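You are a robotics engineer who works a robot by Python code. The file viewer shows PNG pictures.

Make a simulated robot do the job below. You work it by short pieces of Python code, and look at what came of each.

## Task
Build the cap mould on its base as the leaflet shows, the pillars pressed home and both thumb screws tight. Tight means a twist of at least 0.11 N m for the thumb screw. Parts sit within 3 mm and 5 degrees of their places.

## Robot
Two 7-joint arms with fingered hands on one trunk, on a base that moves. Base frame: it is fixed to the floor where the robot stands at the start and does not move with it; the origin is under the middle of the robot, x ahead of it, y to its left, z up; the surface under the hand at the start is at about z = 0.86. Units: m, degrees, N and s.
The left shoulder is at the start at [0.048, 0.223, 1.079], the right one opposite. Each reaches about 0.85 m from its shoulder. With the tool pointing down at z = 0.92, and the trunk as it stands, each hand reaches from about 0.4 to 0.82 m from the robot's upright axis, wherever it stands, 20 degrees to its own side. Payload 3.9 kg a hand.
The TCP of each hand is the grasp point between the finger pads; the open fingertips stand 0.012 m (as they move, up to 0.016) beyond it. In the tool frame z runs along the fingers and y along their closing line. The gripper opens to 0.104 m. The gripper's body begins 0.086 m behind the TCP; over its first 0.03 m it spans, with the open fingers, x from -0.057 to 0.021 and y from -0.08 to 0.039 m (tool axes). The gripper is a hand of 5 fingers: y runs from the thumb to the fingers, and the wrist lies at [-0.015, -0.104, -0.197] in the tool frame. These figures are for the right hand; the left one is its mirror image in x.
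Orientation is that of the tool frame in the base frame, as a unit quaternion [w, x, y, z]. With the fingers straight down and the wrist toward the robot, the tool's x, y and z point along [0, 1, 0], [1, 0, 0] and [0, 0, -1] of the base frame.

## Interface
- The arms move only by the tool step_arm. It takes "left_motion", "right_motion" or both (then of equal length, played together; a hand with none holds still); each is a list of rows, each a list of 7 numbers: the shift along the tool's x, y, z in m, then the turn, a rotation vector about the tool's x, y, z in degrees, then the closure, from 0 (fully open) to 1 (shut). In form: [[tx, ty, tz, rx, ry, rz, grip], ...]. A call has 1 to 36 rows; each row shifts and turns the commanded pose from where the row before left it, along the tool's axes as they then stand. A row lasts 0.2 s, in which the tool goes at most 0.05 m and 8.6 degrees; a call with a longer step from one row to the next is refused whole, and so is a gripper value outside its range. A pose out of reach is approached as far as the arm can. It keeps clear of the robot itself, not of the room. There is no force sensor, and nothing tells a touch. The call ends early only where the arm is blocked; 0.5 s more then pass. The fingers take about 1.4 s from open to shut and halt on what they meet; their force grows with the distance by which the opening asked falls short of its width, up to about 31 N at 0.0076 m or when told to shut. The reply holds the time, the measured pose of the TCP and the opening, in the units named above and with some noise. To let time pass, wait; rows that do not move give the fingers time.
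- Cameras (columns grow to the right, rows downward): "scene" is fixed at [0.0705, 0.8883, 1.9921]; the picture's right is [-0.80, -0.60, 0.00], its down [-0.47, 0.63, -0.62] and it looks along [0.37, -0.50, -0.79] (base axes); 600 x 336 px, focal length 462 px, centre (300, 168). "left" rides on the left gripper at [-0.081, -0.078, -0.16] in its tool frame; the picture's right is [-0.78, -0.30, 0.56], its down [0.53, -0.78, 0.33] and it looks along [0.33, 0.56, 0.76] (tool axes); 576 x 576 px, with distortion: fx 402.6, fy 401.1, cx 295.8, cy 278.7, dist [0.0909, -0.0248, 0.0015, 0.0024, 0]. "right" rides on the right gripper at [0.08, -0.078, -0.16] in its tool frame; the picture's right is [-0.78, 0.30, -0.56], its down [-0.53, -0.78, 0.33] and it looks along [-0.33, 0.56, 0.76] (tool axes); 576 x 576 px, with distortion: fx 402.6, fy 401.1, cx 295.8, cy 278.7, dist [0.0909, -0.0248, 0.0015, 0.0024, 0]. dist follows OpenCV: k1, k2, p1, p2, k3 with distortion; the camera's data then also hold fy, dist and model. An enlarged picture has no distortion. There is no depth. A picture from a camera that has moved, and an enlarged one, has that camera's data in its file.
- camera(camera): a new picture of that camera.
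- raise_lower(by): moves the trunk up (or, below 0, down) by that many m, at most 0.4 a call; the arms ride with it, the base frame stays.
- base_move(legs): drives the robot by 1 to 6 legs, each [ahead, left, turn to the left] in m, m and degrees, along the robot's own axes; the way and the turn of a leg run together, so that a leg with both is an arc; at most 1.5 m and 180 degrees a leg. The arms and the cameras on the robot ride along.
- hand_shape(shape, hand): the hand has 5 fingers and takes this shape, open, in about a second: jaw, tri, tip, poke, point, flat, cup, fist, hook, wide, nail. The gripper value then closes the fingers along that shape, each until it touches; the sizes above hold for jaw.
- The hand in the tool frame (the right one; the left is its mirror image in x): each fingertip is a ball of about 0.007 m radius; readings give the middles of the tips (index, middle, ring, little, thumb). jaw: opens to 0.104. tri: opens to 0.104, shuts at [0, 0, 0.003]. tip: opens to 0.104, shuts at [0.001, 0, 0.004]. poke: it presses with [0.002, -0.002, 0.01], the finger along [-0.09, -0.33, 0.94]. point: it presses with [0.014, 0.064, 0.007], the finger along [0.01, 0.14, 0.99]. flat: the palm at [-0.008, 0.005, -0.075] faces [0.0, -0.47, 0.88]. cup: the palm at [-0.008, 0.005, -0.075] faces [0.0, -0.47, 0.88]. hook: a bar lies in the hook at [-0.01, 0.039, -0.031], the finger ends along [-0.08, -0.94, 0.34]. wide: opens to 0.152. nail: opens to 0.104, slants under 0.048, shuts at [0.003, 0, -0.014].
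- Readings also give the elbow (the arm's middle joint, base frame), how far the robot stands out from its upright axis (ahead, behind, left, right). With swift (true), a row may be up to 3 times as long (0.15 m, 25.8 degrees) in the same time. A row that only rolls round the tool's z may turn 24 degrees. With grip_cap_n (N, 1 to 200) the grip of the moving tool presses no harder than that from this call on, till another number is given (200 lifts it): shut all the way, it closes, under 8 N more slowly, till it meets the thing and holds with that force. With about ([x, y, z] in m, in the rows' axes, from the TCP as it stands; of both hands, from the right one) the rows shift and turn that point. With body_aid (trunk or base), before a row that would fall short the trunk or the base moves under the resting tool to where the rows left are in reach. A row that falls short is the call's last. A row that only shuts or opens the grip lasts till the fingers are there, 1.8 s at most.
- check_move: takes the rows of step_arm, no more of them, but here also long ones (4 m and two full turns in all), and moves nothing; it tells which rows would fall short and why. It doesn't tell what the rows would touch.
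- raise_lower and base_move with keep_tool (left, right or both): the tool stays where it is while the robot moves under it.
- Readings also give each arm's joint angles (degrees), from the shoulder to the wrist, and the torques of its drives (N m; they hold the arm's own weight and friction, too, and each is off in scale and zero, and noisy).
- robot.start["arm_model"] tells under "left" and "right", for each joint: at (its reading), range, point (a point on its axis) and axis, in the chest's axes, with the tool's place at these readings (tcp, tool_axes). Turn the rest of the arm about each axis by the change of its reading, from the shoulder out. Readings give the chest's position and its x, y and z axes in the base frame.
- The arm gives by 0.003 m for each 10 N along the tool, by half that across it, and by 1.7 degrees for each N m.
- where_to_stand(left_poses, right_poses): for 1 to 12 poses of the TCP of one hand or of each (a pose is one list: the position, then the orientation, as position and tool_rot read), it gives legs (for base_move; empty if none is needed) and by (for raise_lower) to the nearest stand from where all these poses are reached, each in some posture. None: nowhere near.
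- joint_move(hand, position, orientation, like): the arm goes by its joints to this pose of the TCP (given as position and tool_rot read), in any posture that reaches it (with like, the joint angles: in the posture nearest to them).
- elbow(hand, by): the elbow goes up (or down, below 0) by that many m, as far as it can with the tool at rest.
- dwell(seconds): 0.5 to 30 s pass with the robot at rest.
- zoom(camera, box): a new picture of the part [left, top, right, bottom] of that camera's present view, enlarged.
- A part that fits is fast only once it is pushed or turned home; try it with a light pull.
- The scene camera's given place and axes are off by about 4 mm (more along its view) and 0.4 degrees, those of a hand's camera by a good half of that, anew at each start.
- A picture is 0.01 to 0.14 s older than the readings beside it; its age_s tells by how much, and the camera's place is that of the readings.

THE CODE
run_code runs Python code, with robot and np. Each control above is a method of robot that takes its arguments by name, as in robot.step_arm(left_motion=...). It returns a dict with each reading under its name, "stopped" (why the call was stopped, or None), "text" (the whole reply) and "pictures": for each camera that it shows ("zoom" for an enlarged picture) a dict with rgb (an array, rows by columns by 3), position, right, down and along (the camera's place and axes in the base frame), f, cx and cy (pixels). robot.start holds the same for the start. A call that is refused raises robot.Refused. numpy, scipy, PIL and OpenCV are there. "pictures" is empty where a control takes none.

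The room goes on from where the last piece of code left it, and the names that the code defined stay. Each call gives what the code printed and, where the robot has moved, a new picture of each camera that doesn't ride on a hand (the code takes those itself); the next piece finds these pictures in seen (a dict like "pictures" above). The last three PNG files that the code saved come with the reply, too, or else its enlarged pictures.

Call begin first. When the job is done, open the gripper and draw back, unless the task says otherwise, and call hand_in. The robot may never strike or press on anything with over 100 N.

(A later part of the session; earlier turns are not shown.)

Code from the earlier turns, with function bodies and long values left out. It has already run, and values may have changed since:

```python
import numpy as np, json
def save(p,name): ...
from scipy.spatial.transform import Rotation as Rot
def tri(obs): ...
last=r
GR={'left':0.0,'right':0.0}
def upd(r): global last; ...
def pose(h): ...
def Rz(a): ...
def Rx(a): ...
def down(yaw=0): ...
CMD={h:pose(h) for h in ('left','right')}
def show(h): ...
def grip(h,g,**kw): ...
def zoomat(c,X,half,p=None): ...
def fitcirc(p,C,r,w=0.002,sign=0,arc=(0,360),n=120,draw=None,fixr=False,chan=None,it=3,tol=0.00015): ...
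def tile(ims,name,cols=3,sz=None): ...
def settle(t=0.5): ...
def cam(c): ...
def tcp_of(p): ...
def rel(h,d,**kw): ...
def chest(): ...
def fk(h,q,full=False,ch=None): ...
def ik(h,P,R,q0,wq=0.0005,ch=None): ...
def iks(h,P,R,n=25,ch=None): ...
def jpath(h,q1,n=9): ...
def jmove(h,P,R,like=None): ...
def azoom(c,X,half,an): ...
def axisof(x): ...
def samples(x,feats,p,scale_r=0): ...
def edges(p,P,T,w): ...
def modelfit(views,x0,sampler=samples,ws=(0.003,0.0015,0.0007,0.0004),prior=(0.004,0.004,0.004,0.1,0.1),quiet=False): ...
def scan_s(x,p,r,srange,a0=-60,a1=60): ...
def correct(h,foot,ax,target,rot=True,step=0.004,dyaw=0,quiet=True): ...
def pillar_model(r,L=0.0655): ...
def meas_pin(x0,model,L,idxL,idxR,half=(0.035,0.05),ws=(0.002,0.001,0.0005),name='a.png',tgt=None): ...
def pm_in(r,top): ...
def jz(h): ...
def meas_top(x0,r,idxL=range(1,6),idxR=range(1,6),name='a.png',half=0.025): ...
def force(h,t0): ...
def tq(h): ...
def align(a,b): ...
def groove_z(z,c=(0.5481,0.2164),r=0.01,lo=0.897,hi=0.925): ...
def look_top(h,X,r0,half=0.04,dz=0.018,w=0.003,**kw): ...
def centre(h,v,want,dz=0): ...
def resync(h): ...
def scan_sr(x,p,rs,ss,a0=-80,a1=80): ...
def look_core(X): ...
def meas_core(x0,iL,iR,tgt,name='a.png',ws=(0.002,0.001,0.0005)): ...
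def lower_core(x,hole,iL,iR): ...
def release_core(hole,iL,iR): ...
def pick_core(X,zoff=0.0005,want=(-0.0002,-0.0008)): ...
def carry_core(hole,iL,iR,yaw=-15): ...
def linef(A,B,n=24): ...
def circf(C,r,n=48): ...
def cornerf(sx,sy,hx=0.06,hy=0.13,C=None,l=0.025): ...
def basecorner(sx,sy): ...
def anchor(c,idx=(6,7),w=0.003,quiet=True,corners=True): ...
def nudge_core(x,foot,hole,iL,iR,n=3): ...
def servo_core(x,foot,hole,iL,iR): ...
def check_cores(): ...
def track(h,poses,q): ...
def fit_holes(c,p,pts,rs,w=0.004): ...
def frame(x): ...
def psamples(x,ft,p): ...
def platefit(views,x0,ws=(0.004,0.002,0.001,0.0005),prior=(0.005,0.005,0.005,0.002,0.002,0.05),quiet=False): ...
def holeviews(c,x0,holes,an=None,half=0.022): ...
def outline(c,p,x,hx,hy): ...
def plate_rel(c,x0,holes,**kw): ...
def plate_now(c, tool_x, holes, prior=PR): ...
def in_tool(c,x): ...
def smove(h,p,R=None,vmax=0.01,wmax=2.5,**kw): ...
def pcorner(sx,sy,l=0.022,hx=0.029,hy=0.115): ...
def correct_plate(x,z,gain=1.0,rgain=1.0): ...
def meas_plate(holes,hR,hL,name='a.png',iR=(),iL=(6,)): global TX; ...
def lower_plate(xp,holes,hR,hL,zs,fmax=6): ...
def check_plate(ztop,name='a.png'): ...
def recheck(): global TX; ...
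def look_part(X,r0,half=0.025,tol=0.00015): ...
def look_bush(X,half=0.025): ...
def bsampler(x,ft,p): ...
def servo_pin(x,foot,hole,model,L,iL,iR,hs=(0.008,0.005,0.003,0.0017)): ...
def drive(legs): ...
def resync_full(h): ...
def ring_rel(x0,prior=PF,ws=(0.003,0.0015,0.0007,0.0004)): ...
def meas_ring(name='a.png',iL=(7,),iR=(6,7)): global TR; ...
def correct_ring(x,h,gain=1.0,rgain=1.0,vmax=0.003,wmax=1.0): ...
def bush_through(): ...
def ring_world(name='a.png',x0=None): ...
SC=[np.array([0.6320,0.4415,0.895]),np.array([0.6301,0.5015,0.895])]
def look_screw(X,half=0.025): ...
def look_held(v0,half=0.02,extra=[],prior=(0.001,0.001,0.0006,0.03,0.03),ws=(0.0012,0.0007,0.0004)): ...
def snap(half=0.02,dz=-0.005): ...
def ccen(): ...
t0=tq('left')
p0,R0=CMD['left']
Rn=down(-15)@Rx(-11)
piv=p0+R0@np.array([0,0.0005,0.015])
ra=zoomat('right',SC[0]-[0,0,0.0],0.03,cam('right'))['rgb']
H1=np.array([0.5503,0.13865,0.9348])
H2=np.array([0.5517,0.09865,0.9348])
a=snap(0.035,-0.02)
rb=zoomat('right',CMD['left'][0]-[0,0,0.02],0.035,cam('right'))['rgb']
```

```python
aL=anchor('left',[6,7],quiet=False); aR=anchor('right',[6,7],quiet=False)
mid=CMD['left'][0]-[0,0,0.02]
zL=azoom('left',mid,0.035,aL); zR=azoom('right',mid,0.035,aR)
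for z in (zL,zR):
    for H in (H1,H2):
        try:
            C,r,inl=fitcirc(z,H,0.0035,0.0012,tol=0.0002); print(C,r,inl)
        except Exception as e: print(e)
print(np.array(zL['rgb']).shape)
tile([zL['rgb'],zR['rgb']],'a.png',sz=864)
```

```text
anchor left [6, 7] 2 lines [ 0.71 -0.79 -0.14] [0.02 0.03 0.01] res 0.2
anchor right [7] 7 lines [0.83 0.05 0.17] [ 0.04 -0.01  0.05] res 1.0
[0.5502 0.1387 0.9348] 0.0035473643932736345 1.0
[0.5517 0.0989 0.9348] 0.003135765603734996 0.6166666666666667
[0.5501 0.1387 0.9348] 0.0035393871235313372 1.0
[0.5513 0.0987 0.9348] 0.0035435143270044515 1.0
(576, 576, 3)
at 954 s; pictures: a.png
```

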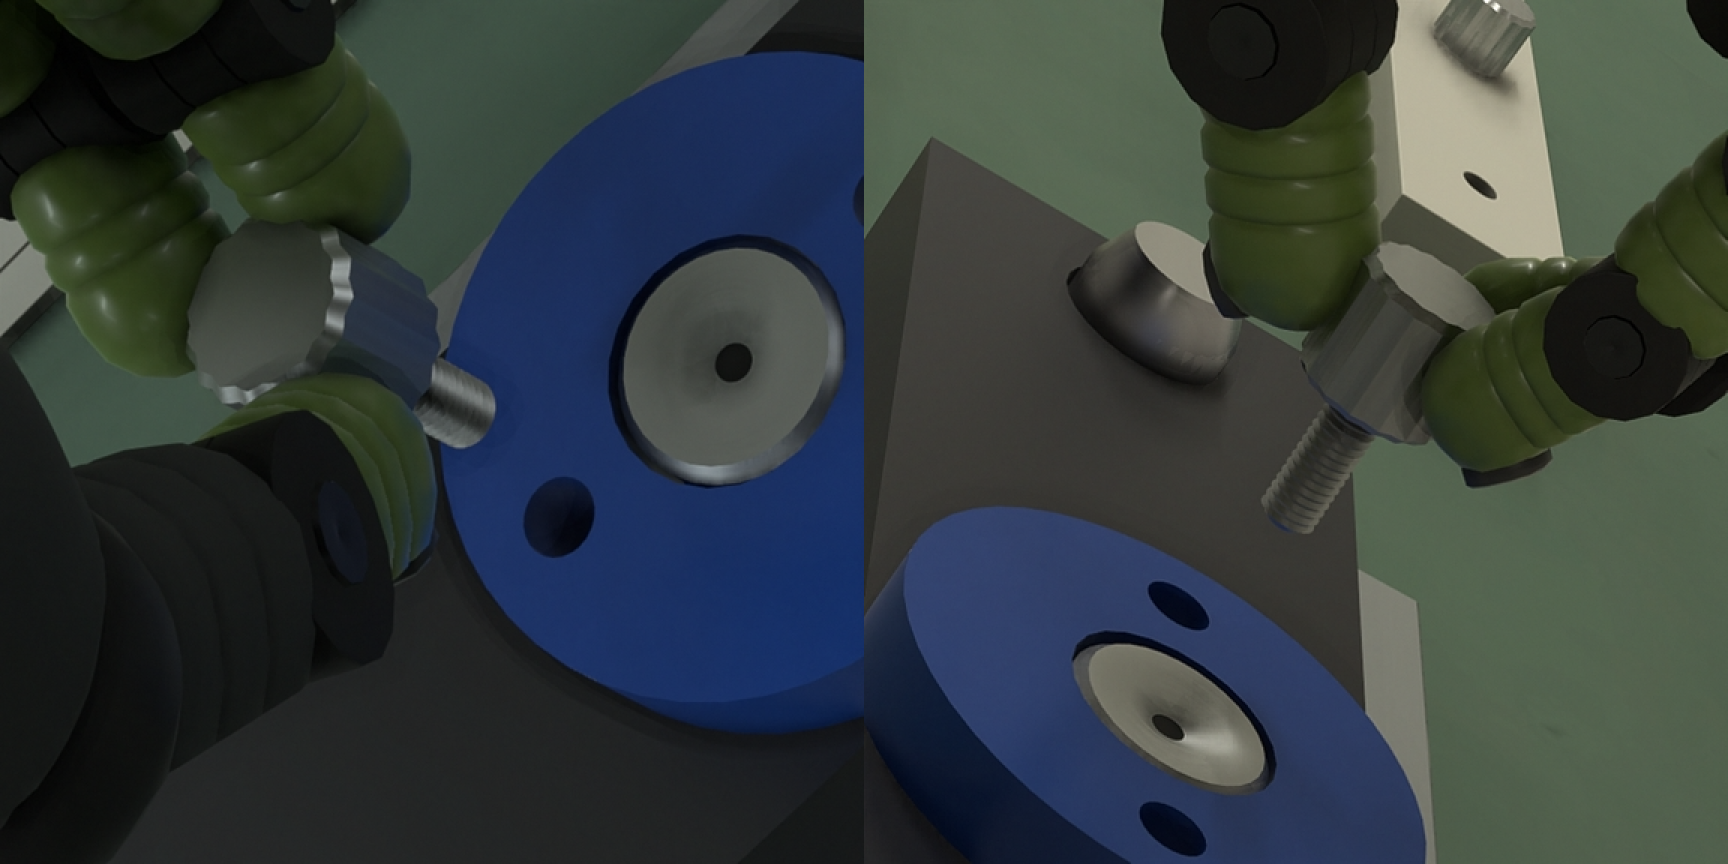

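```python
k=576/864
T,e=tri([(zL,261*k,302*k),(zR,568*k,284*k)]); F,e2=tri([(zL,466*k,412*k),(zR,424*k,513*k)])
ax=(T-F)/np.linalg.norm(T-F); print(T,e,F,e2,np.linalg.norm(T-F),np.degrees(ax[:2]))
LS=float(np.linalg.norm(T-F))
# origin = centre of top face
def smodel(L): 
    mL=[('circ',0,0.00705,-60,60),('circ',0,0.00705,100,200),('sil',-L+0.0015,-L+0.007,0.00295),('circ',-L+0.0004,0.00295,-70,70),('circ',-0.0135,0.0078,-10,60)]
    mR=[('circ',0,0.00705,-80,50),('circ',0,0.00705,130,230),('sil',-L+0.0015,-0.016,0.00295),('circ',-L+0.0004,0.00295,-70,70)]
    return mL,mR
x0=np.r_[T,ax[0],ax[1]]
mL,mR=smodel(LS)
zL=azoom('left',(T+F)/2,0.02,aL); zR=azoom('right',(T+F)/2,0.02,aR)
x,ims=modelfit([(zL,mL),(zR,mR)],x0,ws=(0.0008,0.0005,0.0004))
tile(ims,'a.png',sz=864)
```

```text
[0.5508 0.1364 0.9805] [0.0002, 0.0002] [0.5526 0.1359 0.9514] [0.0001, 0.0001] 0.02913119796866419 [-3.4853  1.0358]
fit [0.5516 0.1371 0.98  ] tilt deg [-1.96  2.43] inl [0.58, 0.83]
at 954 s; pictures: a.png
```

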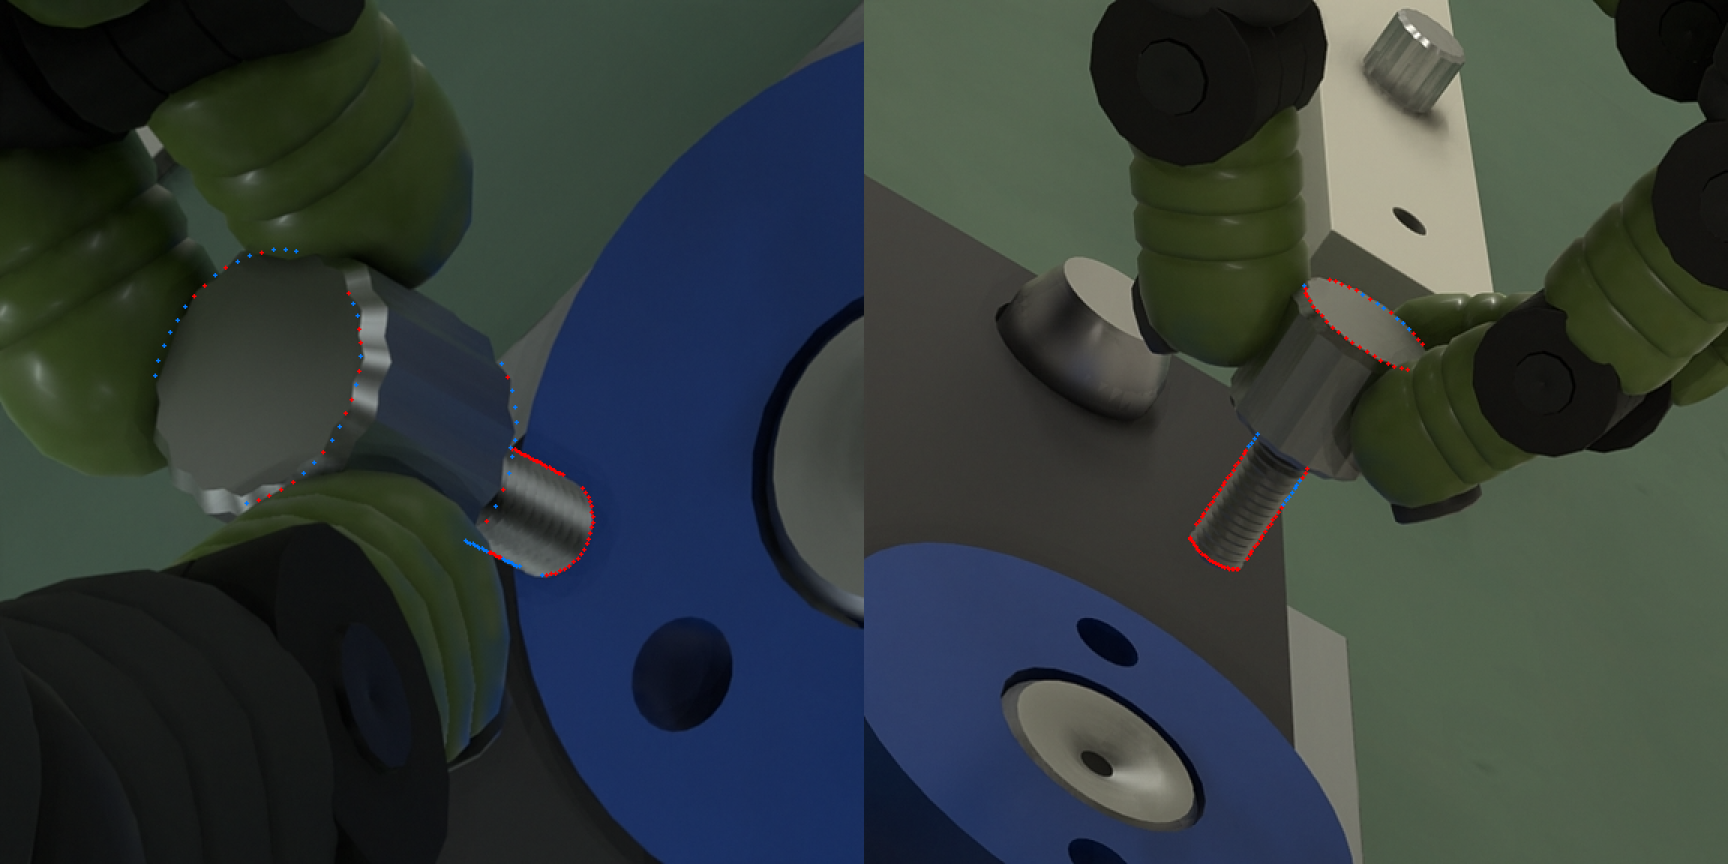

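```python
def smodel(L): 
    mL=[('circ',0,0.007,-60,60),('circ',0,0.007,100,230),('sil',-L+0.0015,-L+0.007,0.00295,(1,)),('sil',-L+0.001,-L+0.004,0.00295,(-1,)),('circ',-L+0.0004,0.00295,-70,70)]
    mR=[('circ',0,0.007,-80,50),('circ',0,0.007,130,230),('sil',-L+0.0015,-0.018,0.00295),('circ',-L+0.0004,0.00295,-70,70)]
    return mL,mR
for L in (0.0285,0.029,0.0295,0.030):
    mL,mR=smodel(L); xx,ims=modelfit([(zL,mL),(zR,mR)],x+np.r_[0,0,L-LS,0,0],ws=(0.0008,0.0005,0.0004)); print(L,xx[:3]-L*axisof(xx))
    if L==0.029: tile(ims,'a.png',sz=700)
```

```text
fit [0.552  0.1373 0.9794] tilt deg [-1.06  2.95] inl [0.8, 0.64]
0.0285 [0.5525 0.1359 0.9509]
fit [0.5517 0.1371 0.9799] tilt deg [-1.83  2.48] inl [0.73, 0.78]
0.029 [0.5526 0.1359 0.9509]
fit [0.5515 0.1368 0.9802] tilt deg [-2.27  1.56] inl [0.75, 0.87]
0.0295 [0.5527 0.136  0.9508]
fit [0.5512 0.1359 0.9808] tilt deg [-2.79 -0.28] inl [0.71, 0.68]
0.03 [0.5527 0.1361 0.9508]
at 954 s; pictures: a.png
```

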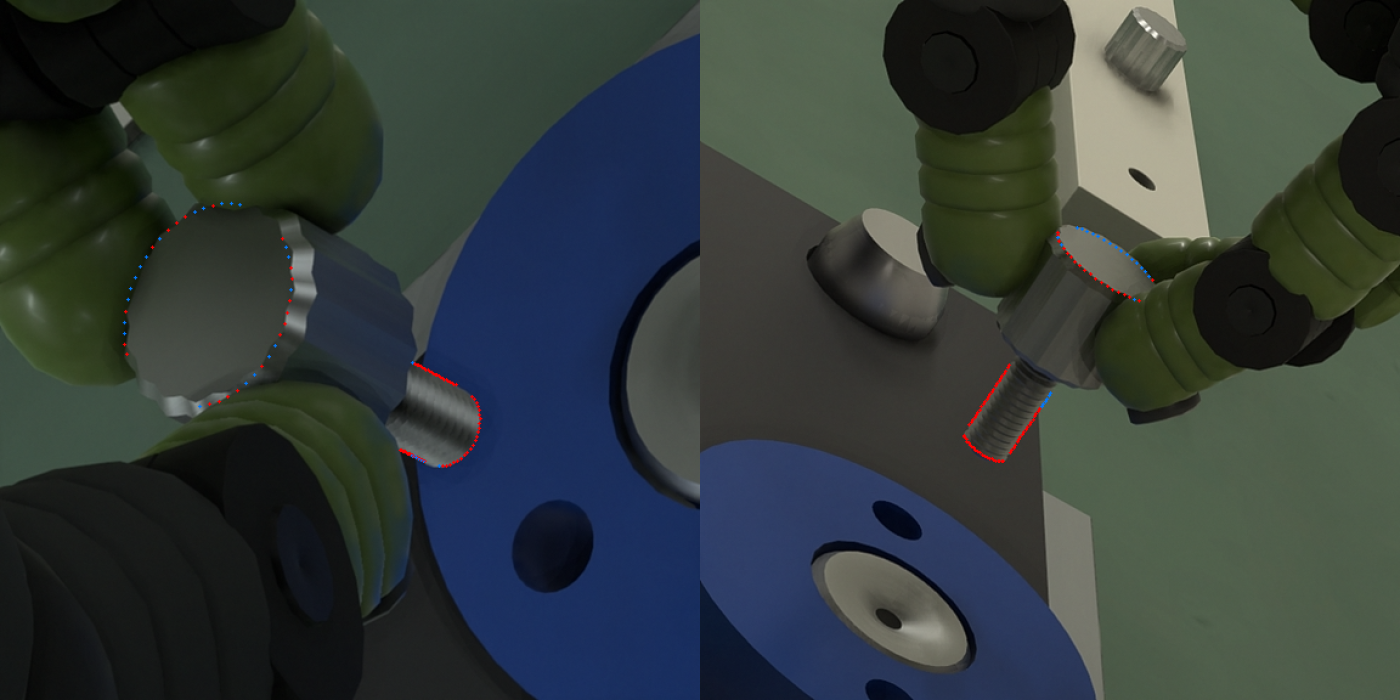

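```python
LS=0.0294; SM=smodel(LS)
x,foot=meas_pin(x,SM,LS,[6,7],[6,7],half=(0.02,0.02),ws=(0.0008,0.0005,0.0004),name=None,tgt=H1)
H1=np.array([0.5503,0.1387,0.9348])
def servo_s(x,foot,hole,hs,first=True):
    for k,hgt in enumerate(hs):
        tgt=hole+[0,0,hgt]; tl=np.degrees(np.linalg.norm(x[3:]))
        if k>=1 or not first: tgt[:2]=foot[:2]+(hole-foot)[:2]*0.6
        rot=(tl>1.2 and k<2 and first)
        correct('left',foot,axisof(x),tgt,rot=rot)
        a=np.array([0,0,1.]) if rot else axisof(x)
        x,foot=meas_pin(np.r_[tgt+a*LS,a[0],a[1]],SM,LS,[6,7],[6,7],half=(0.02,0.02),ws=(0.0015,0.0008,0.0005,0.0004),name='b.png',tgt=hole)
    return x,foot
x,foot=servo_s(x,foot,H1,(0.009,0.005,0.003))
```

```text
fit [0.5515 0.1368 0.9802] tilt deg [-2.16  1.61] inl [0.74, 0.89]
   foot-target mm [ 2.34 -2.66 16.05]
fit [0.5495 0.1388 0.9738] tilt deg [-0.34  0.11] inl [0.77, 0.97]
   foot-target mm [-0.6   0.02  9.62]
fit [0.5491 0.1387 0.9689] tilt deg [-0.25  0.02] inl [0.78, 0.96]
   foot-target mm [-1.03  0.01  4.75]
fit [0.5506 0.1391 0.9663] tilt deg [-0.38  0.34] inl [0.78, 0.91]
   foot-target mm [0.52 0.27 2.15]
at 957 s; pictures: scene, b.png
```

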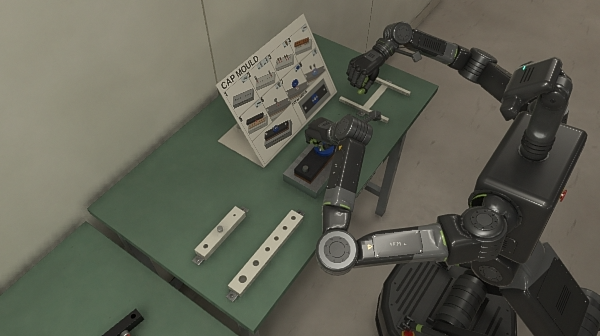

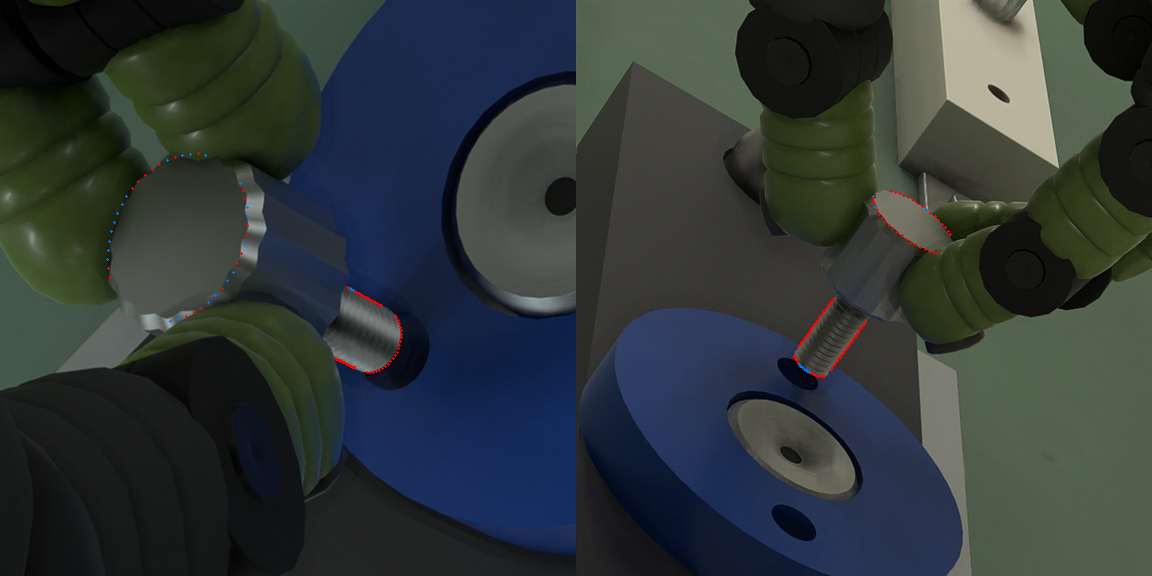

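```python
t0=tq('left')
x,foot=servo_s(x,foot,H1,(0.001,),first=False); print(force('left',t0))
```

```text
fit [0.5501 0.1382 0.966 ] tilt deg [-0.33  0.54] inl [0.7, 0.93]
   foot-target mm [-0.03 -0.81  1.84]
[-0.4197  0.7209  0.3068]
at 958 s; pictures: scene, b.png
```

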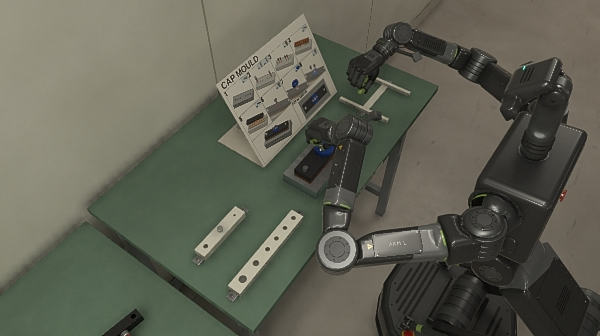

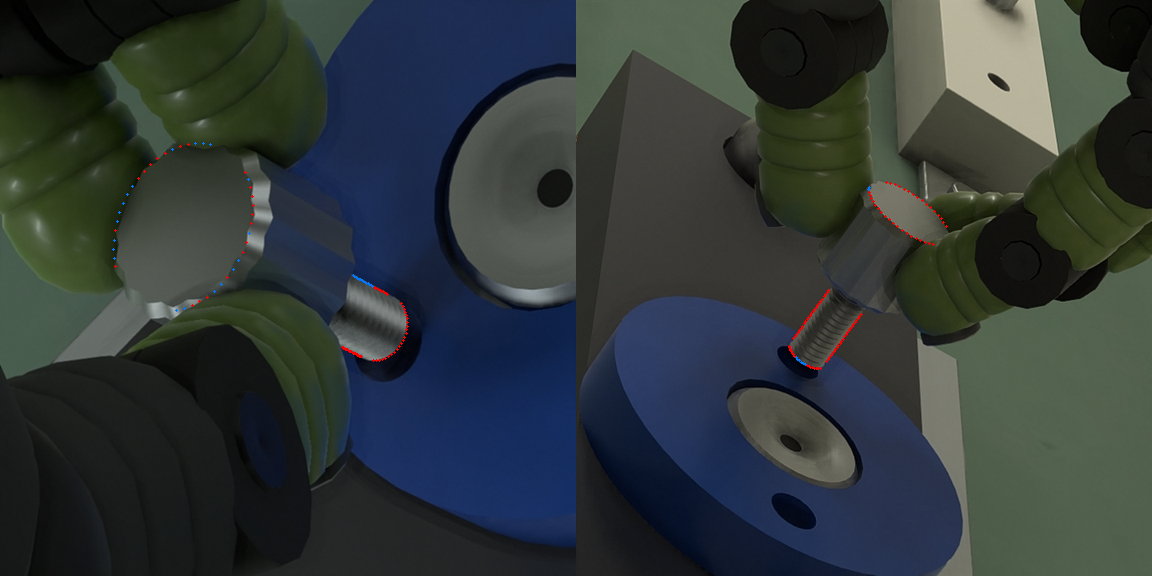

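```python
def step_in(x,foot,hole,dz,gain=0.5,model=None):
    d=np.r_[(hole-foot)[:2]*gain,-dz]
    rel('left',d,step=0.001,quiet=True); settle()
    x,foot=meas_pin(x+np.r_[d,0,0],model or SM,LS,[6,7],[6,7],half=(0.02,0.02),ws=(0.0015,0.0008,0.0005,0.0004),name='b.png',tgt=hole)
    print('   F',force('left',t0).round(1),'cmd',CMD['left'][0],'gap',last['left_finger_gap']); return x,foot
x,foot=step_in(x,foot,H1,0.0012,0.55)
if np.linalg.norm((foot-H1)[:2])<0.0005: x,foot=step_in(x,foot,H1,0.002,0.3)
```

```text
fit [0.5506 0.139  0.9647] tilt deg [-0.3   0.49] inl [0.68, 0.93]
   foot-target mm [0.42 0.02 0.49]
   F [-0.4 -0.8 -0.4] cmd [0.5477 0.1409 0.9624] gap 0.0115
fit [0.5504 0.1387 0.9622] tilt deg [-0.37 -0.01] inl [0.5, 0.85]
   foot-target mm [ 0.28  0.01 -2.  ]
   F [-1.1  0.7  1. ] cmd [0.5475 0.1409 0.9604] gap 0.0115
at 961 s; pictures: scene, b.png
```

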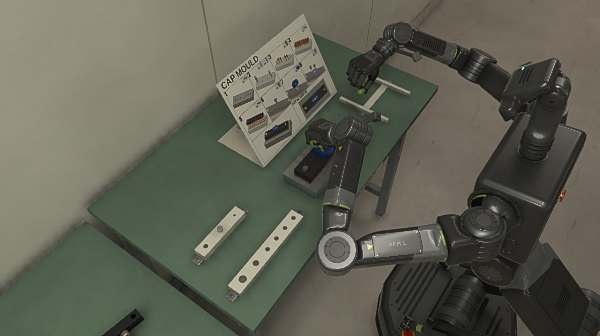

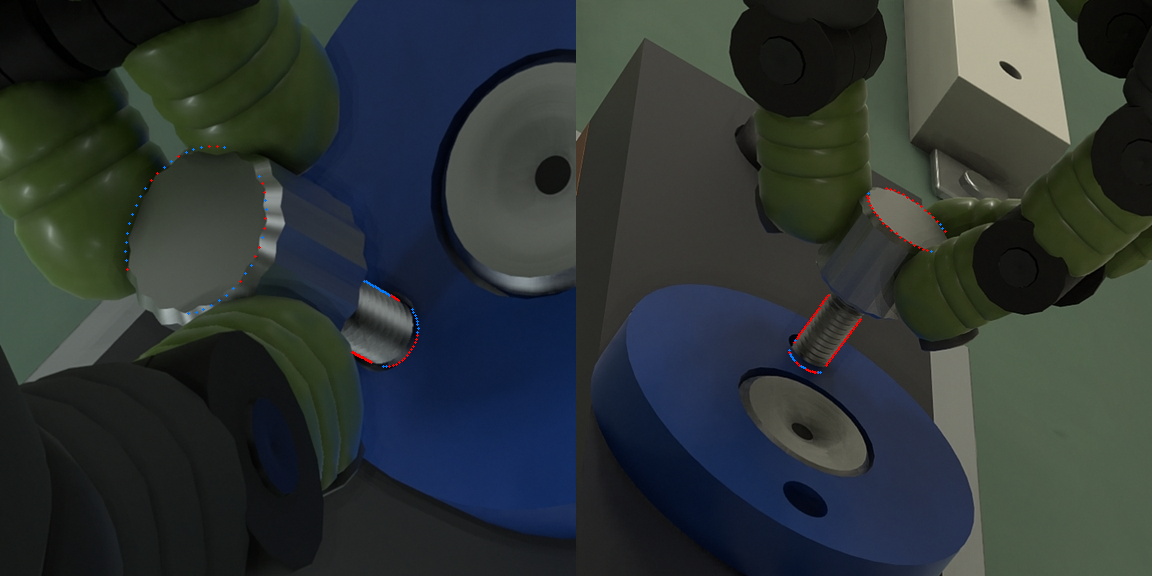

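```python
def topmodel(ztop):
    vis=ztop-0.9348   # length standing above the ring
    mL=[('circ',0,0.007,-60,60),('circ',0,0.007,100,230)]
    mR=[('circ',0,0.007,-80,50),('circ',0,0.007,130,230)]
    if vis>0.0215: mR.append(('sil',-vis+0.001,-0.018,0.00295))
    return mL,mR
def meas_top(X,name='b.png',quiet=False,half=0.02):
    aL=anchor('left',[6,7]); aR=anchor('right',[6,7]); mid=np.array(X[:3])-[0,0,0.010]
    zL=azoom('left',mid,half,aL); zR=azoom('right',mid,half,aR); m=topmodel(X[2])
    x,ims=modelfit([(zL,m[0]),(zR,m[1])],np.r_[X[:3],0,0],ws=(0.0009,0.0006,0.0004),prior=(0.002,0.002,0.002,0.01,0.01),quiet=quiet)
    if name: tile(ims,name)
    return x,ims
X=x[:3].copy()
for i in range(5):
    rel('left',[0,0,-0.002],step=0.001,quiet=True); settle(); F=force('left',t0)
    xx,ims=meas_top(X-[0,0,0.002]); X=xx[:3]; print('  foot z',X[2]-LS,'F',F.round(1),CMD['left'][0],last['left_finger_gap'])
    if F[2]>2.5: break
```

```text
fit [0.5502 0.1388 0.9605] tilt deg [-0.39  0.37] inl [0.44, 0.96]
  foot z 0.931078385927103 F [-0.6 -0.1  0.4] [0.5475 0.1409 0.9584] 0.0115
fit [0.5508 0.1392 0.958 ] tilt deg [-0.36  0.4 ] inl [0.44, 0.96]
  foot z 0.9286430264200722 F [-0.4  0.   0.4] [0.5475 0.1409 0.9564] 0.0115
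fit [0.5506 0.1391 0.9565] tilt deg [0.1  0.29] inl [0.46, 1.0]
  foot z 0.9271401389161515 F [0.1 0.1 0.6] [0.5475 0.1409 0.9544] 0.0115
fit [0.5505 0.139  0.9539] tilt deg [0.07 0.25] inl [0.41, 0.92]
  foot z 0.9245353777290328 F [-0.3  1.   0.1] [0.5475 0.1409 0.9524] 0.0115
fit [0.5506 0.139  0.9524] tilt deg [0.76 0.34] inl [0.51, 0.86]
  foot z 0.9229765321522516 F [-2.8  2.3  1.2] [0.5475 0.1409 0.9504] 0.0121
at 967 s; pictures: scene, b.png
```

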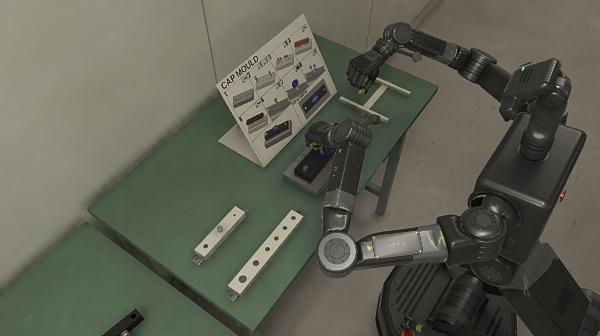

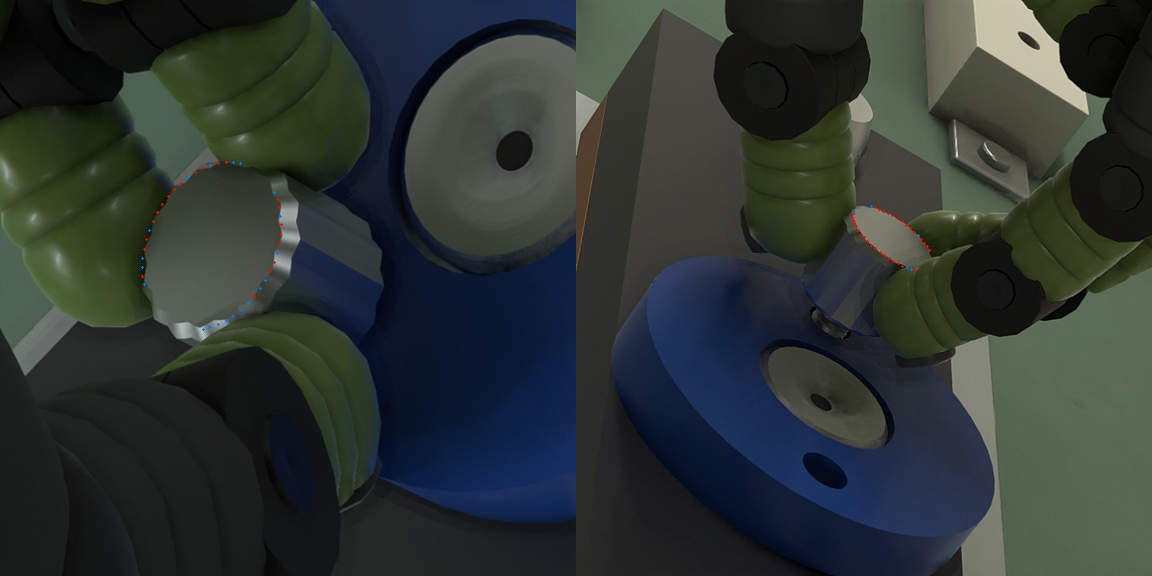

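```python
rel('left',[0,0,-0.0015],step=0.001,quiet=True); settle(); F=force('left',t0)
xx,ims=meas_top(X-[0,0,0.0005]); X=xx[:3]; print('  foot z',X[2]-LS,'F',F.round(1),CMD['left'][0],last['left_finger_gap'],last['left_fingertips']); ccen()
print(CMD['left'][1].T@(X-CMD['left'][0]), pose('left')[0])
```

```text
fit [0.5506 0.139  0.9524] tilt deg [0.4  0.44] inl [0.46, 0.92]
  foot z 0.922979093244607 F [-1.6  1.8  3.5] [0.5475 0.1409 0.9489] 0.0106 [[-0.009, 0.0119, 0.0034], [0.0098, 0.0097, 0.003], [0.0244, -0.0035, -0.0657], [0.0367, -0.0049, -0.0715], [-0.0003, -0.0111, 0.0021]]
tips circle [-0.64  1.92] 13.02
[-0.0009  0.0039 -0.0029] [0.5482 0.141  0.95  ]
at 968 s; pictures: scene, b.png
```

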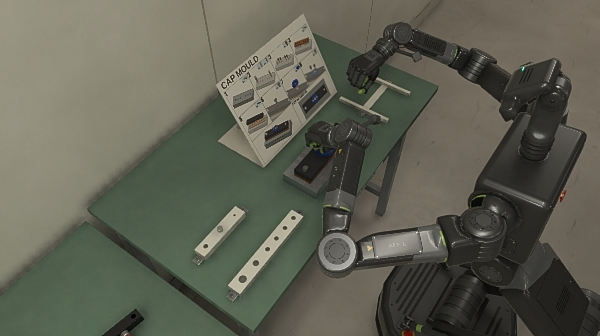

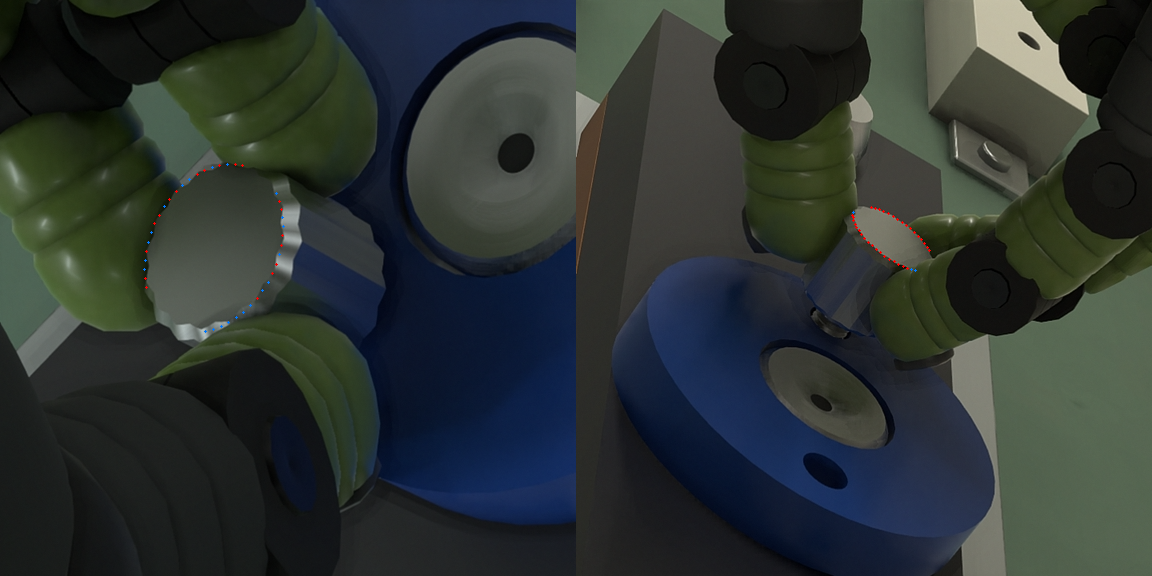

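```python
def yawof(R): return np.degrees(np.arctan2(-R[0,0],R[1,0]))
def twrows(h,ang,piv,dz=0,wmax=5.0,dxy=(0,0)):
    p0,R0=CMD[h]; n=int(max(3,np.ceil(1.3*abs(ang)/wmax))); u=np.linspace(0,1,n+1)
    w=np.minimum(1,np.minimum(u[:-1]+0.5/n,1-u[:-1]-0.5/n)/0.2); s=np.r_[0,np.cumsum(w)]/w.sum()
    P=[(piv+Rz(ang*a)@(p0-piv)+np.r_[dxy,dz]*a,Rz(ang*a)@R0) for a in s]; rows=[]
    for (pa,Ra),(pb,Rb) in zip(P[:-1],P[1:]):
        rows.append([*map(float,Ra.T@(pb-pa)),*map(float,np.degrees(Rot.from_matrix(Ra.T@Rb).as_rotvec())),float(GR[h])])
    return rows,P[-1]
def twist(h,ang,piv,dz=0,wmax=5.0,dxy=(0,0),**kw):
    rows,(p,R)=twrows(h,ang,piv,dz,wmax,dxy)
    r=upd(robot.step_arm(**{h+'_motion':rows},**kw))
    if r.get('stopped'): print('STOPPED',r['text'][:500]); CMD[h]=pose(h)
    else: CMD[h]=(p,R)
    return r
PIVT=np.array([-0.0006,0.0019,0.003])
piv=CMD['left'][0]+CMD['left'][1]@PIVT; print(piv,yawof(CMD['left'][1]))
for a in (-60,-85,-100,-120,35,50):
    rows,_=twrows('left',a,piv,wmax=6); r=robot.check_move(left_motion=rows); print(a,r['text'][:260].replace('\n',' '))
```

```text
[0.5496 0.1397 0.9462] -15.021610828603887
-60 every row is in reach left fingertips at the last pose, as now bent (base frame): [[0.545, 0.127, 0.948], [0.563, 0.134, 0.949], [0.57, 0.161, 1.016], [0.581, 0.166, 1.021], [0.548, 0.152, 0.947]]
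-85 every row is in reach left fingertips at the last pose, as now bent (base frame): [[0.54, 0.131, 0.948], [0.559, 0.13, 0.949], [0.577, 0.151, 1.016], [0.589, 0.151, 1.021], [0.553, 0.152, 0.947]]
-100 every row is in reach left fingertips at the last pose, as now bent (base frame): [[0.538, 0.134, 0.948], [0.557, 0.128, 0.949], [0.579, 0.144, 1.016], [0.591, 0.14, 1.021], [0.556, 0.151, 0.947]]
-120 every row is in reach left fingertips at the last pose, as now bent (base frame): [[0.537, 0.138, 0.948], [0.552, 0.126, 0.95], [0.579, 0.133, 1.016], [0.589, 0.126, 1.021], [0.56, 0.148, 0.947]]
35 every row is in reach left fingertips at the last pose, as now bent (base frame): [[0.563, 0.135, 0.948], [0.555, 0.153, 0.949], [0.527, 0.157, 1.016], [0.522, 0.168, 1.021], [0.539, 0.136, 0.947]]
50 every row is in reach left fingertips at the last pose, as now bent (base frame): [[0.564, 0.139, 0.948], [0.551, 0.153, 0.949], [0.524, 0.151, 1.016], [0.516, 0.16, 1.021], [0.54, 0.133, 0.947]]
at 968 s; pictures: scene
```

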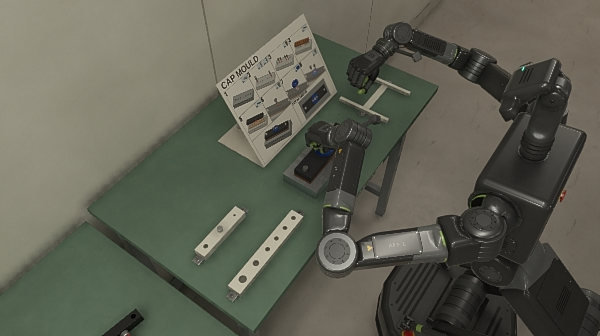

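```python
def headz(X,an=None,half=0.02):
    aR=an or anchor('right',[6,7]); zR=azoom('right',np.array(X)-[0,0,0.008],half,aR)
    x,ims=modelfit([(zR,[('circ',0,0.007,0,360)])],np.r_[X,0,0],ws=(0.0009,0.0006,0.0004),prior=(0.002,0.00003,0.002,0.002,0.002),quiet=True)
    return x[:3],ims[0]
ims=[]
Xh,im=headz(X); print(Xh); ims+=[snap(0.018,-0.003),im]
for i in range(2):
    twist('left',-45,piv,dz=-0.0002,wmax=4); settle()
    Xh,im=headz(Xh); print('yaw',yawof(CMD['left'][1]),'head',Xh,'gap',last['left_finger_gap'],'tq',tq('left'),'q',last['left_joint angles']); ccen(); ims+=[snap(0.018,-0.003),im]
tile(ims[0::2]+ims[1::2],'a.png',cols=3,sz=560)
```

```text
[0.5506 0.139  0.9524]
yaw -60.02161082860389 head [0.5507 0.139  0.9523] gap 0.0101 tq [13.4   1.63  5.21  0.2   0.21  0.29 -0.09] q [84.7, 48.3, -61.9, 97.9, 93.5, -64.7, -14.3]
tips circle [0.15 2.65] 13.01
yaw -105.02161082860391 head [0.5508 0.139  0.9521] gap 0.0112 tq [17.75  2.3   4.82  0.5   0.31 -0.15  0.  ] q [87.2, 32.9, -58.3, 67.1, 114.8, -93.9, -67.5]
tips circle [0.2  2.77] 12.89
at 976 s; pictures: scene, a.png
```

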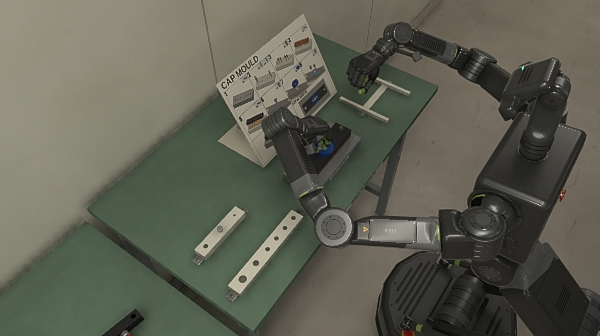

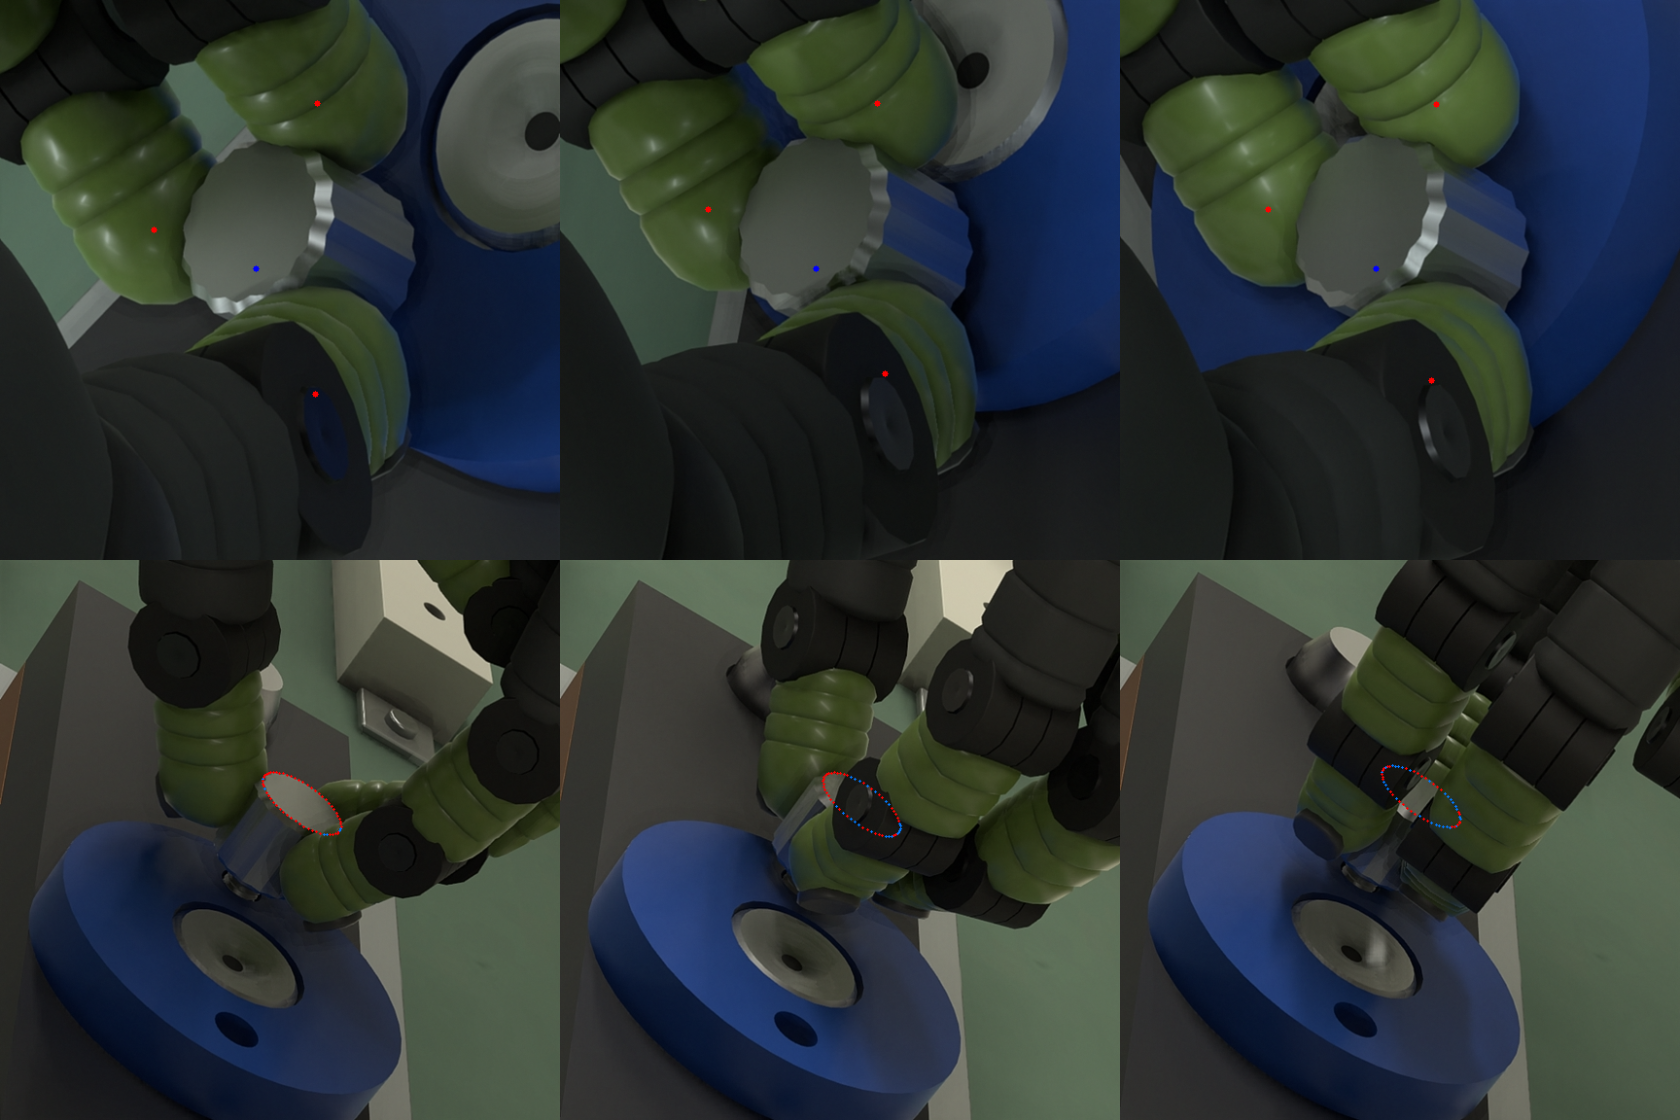

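```python
grip('left',0.80); settle()
piv=CMD['left'][0]+CMD['left'][1]@PIVT
twist('left',120,piv,dz=0.0008,wmax=6); settle()
xx,ims=meas_top(Xh); X=xx[:3]; print(yawof(CMD['left'][1]),CMD['left'][1].T@(X-CMD['left'][0]),last['left_joint angles'],last['left_fingertips'])
Xh,im=headz(X); print(Xh)
```

```text
grip 0.8 gap 0.0226 [[-0.0093, 0.0184, 0.0046], [0.0099, 0.0171, 0.0038], [0.0249, -0.0072, -0.0599], [0.0363, -0.0076, -0.0658], [-0.0007, -0.0173, 0.002]]
fit [0.5506 0.1387 0.9523] tilt deg [0.09 0.57] inl [0.63, 0.95]
14.978389171396088 [-0.0018  0.0034 -0.0025] [91.6, 35.3, -73.0, 112.5, 44.1, -102.1, 80.1] [[-0.0093, 0.0184, 0.0046], [0.0099, 0.0171, 0.0038], [0.025, -0.0067, -0.0549], [0.0376, -0.0083, -0.0624], [0.002, -0.0202, 0.0035]]
[0.5504 0.1387 0.9524]
at 984 s; pictures: scene, b.png
```

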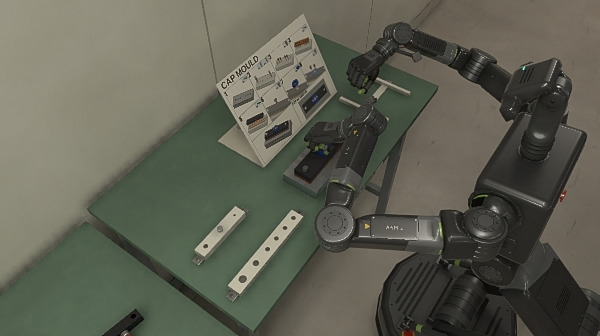

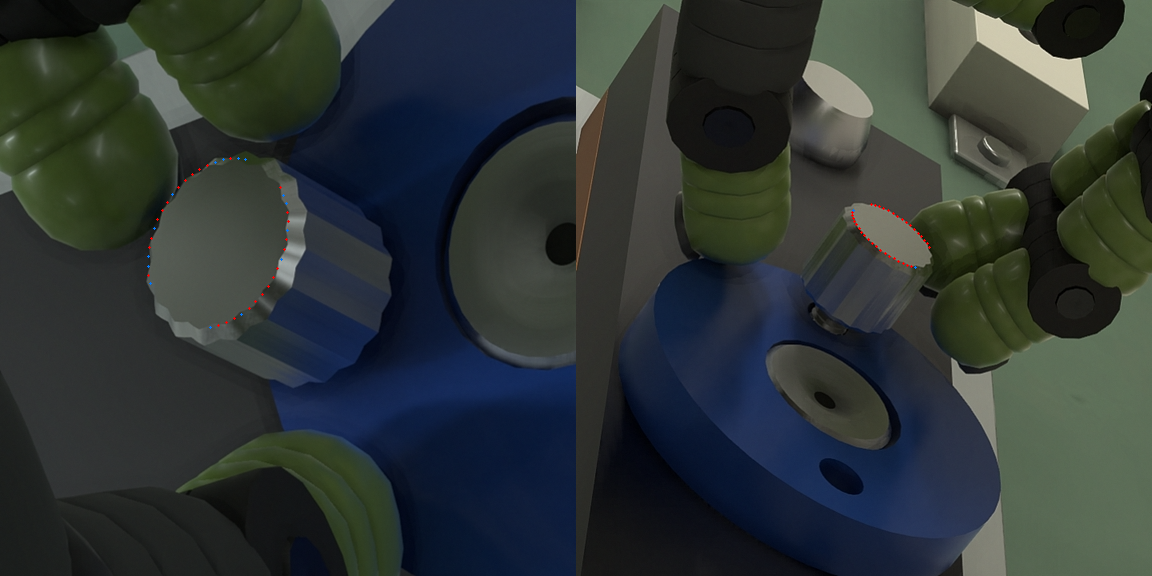

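```python
def where():
    an=anchor('left',[6,7]); z=azoom('left',CMD['left'][0],0.03,an); t,R=tcp_of(z); return t,R
t,R=where(); print(t,t-CMD['left'][0],R.T@(X-t),np.degrees(Rot.from_matrix(R@CMD['left'][1].T).as_rotvec()))
AX1=np.array([0.5505,0.1387])
def setpiv(axy,zt):
    # put the grip centre (PIVT) on the axis at height zt, in commanded coordinates
    p,R=CMD['left']; smove('left',np.r_[axy,zt]-R@PIVT,vmax=0.002)
print(CMD['left'][0]+CMD['left'][1]@PIVT, t+R@PIVT)
```

```text
[0.5487 0.1413 0.9489] [ 0.0015  0.0016 -0.0005] [-0.0029  0.0016 -0.0033] [0.0968 0.1671 0.2763]
[0.5496 0.1397 0.9466] [0.5511 0.1413 0.9462]
at 984 s; pictures: 4406_zoom.png, 4407_zoom.png, 4408_zoom.png
```

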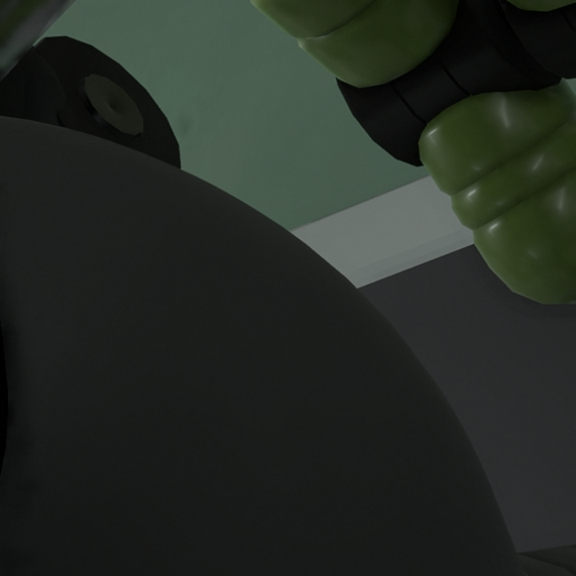

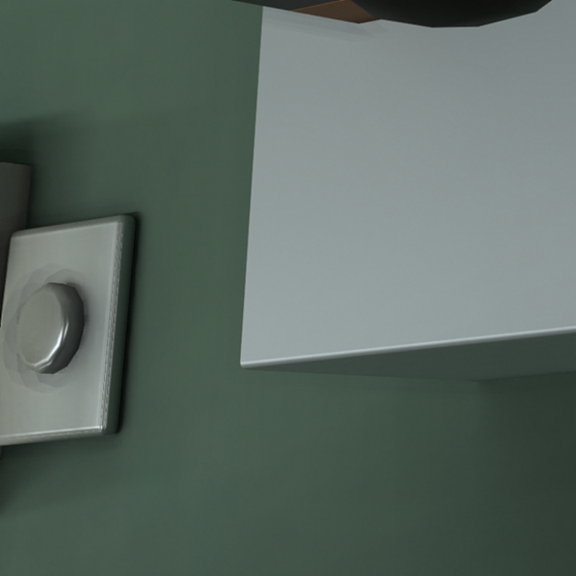

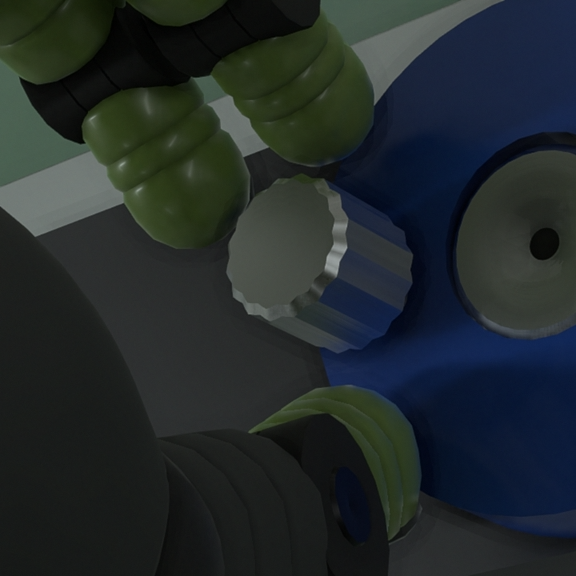

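```python
def intool(ztop,guess=None,half=0.018):
    p=cam('left'); t,R=tcp_of(p); dz=ztop-CMD['left'][0][2]
    g=R@PIVT if guess is None else R@guess; X0=t+np.r_[g[:2],dz]
    z=zoomat('left',X0-[0,0,0.006],half,p); t,R=tcp_of(z); X0=t+np.r_[g[:2],dz]
    x,ims=modelfit([(z,[('circ',0,0.007,0,360),('circ',-0.0138,0.0078,-60,60),('circ',-0.001,0.0078,-70,70)])],np.r_[X0,0,0],ws=(0.0025,0.0012,0.0006,0.0004),prior=(0.003,0.003,0.00003,0.002,0.002),quiet=True)
    off=(x[:3]-t-R@PIVT)[:2]; print('axis - grip centre, world mm',(off*1000).round(2)); return off,ims[0]
off,im=intool(0.9523); save(im,'a.png') if False else tile([im],'a.png')
```

```text
axis - grip centre, world mm [ 0.66 -2.36]
at 984 s; pictures: a.png
```

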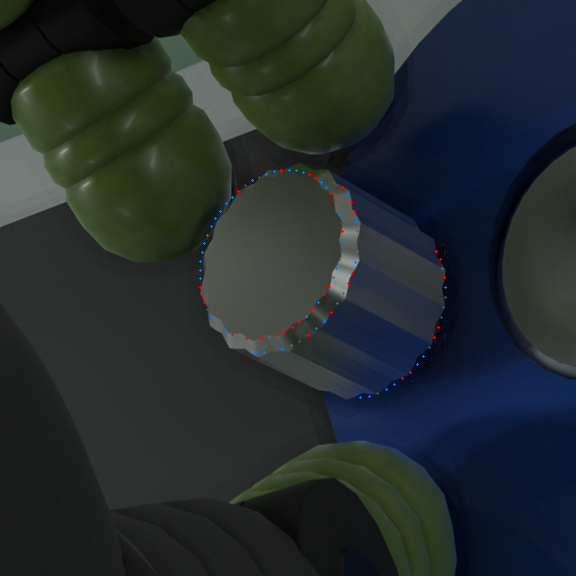

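```python
rel('left',[0.0004,-0.0014,0],step=0.001,quiet=True); settle(); t0=tq('left')
grip('left',0.93,grip_cap_n=12); settle(); print('F',force('left',t0)); ccen(); off,im0=intool(0.9523)
rel('left',[0,0,-0.002],step=0.001,quiet=True); settle(); print('F',force('left',t0))
piv=CMD['left'][0]+CMD['left'][1]@PIVT; print(piv)
twist('left',-120,piv,wmax=5,dxy=(0,0.0006)); settle(); ccen(); print(last['left_finger_gap']); off,im1=intool(0.9523+0.0)
grip('left',0.80); settle(); off,im2=intool(0.9523)
piv=CMD['left'][0]+CMD['left'][1]@PIVT
twist('left',120,piv,dz=0.002,wmax=6,dxy=(0,-0.0006)); settle()
Xh,im=headz(Xh); print(Xh); off,im3=intool(Xh[2])
tile([im0,im1,im2,im3,im],'a.png',cols=3,sz=500)
```

```text
grip 0.93 gap 0.0096 [[-0.008, 0.0097, 0.004], [0.0085, 0.0056, 0.0022], [0.0247, -0.0058, -0.0647], [0.0354, -0.0063, -0.0702], [0.0042, -0.0095, 0.0002]]
F [ 2.1204 -1.2112  0.1258]
tips circle [-1.76  0.72] 11.36
axis - grip centre, world mm [-0.02 -2.44]
F [ 1.4106 -1.0762  2.8698]
[0.55   0.1383 0.9446]
tips circle [-2.34  1.25] 13.51
0.007
axis - grip centre, world mm [-2.14 -0.8 ]
grip 0.8 gap 0.0219 [[-0.008, 0.0177, 0.0037], [0.0087, 0.0186, 0.0039], [0.0248, -0.0078, -0.056], [0.0361, -0.0088, -0.0625], [0.0001, -0.0176, 0.0032]]
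axis - grip centre, world mm [-1.95 -2.74]
[0.5509 0.1387 0.952 ]
axis - grip centre, world mm [ 0.81 -1.95]
at 1004 s; pictures: scene, a.png
```

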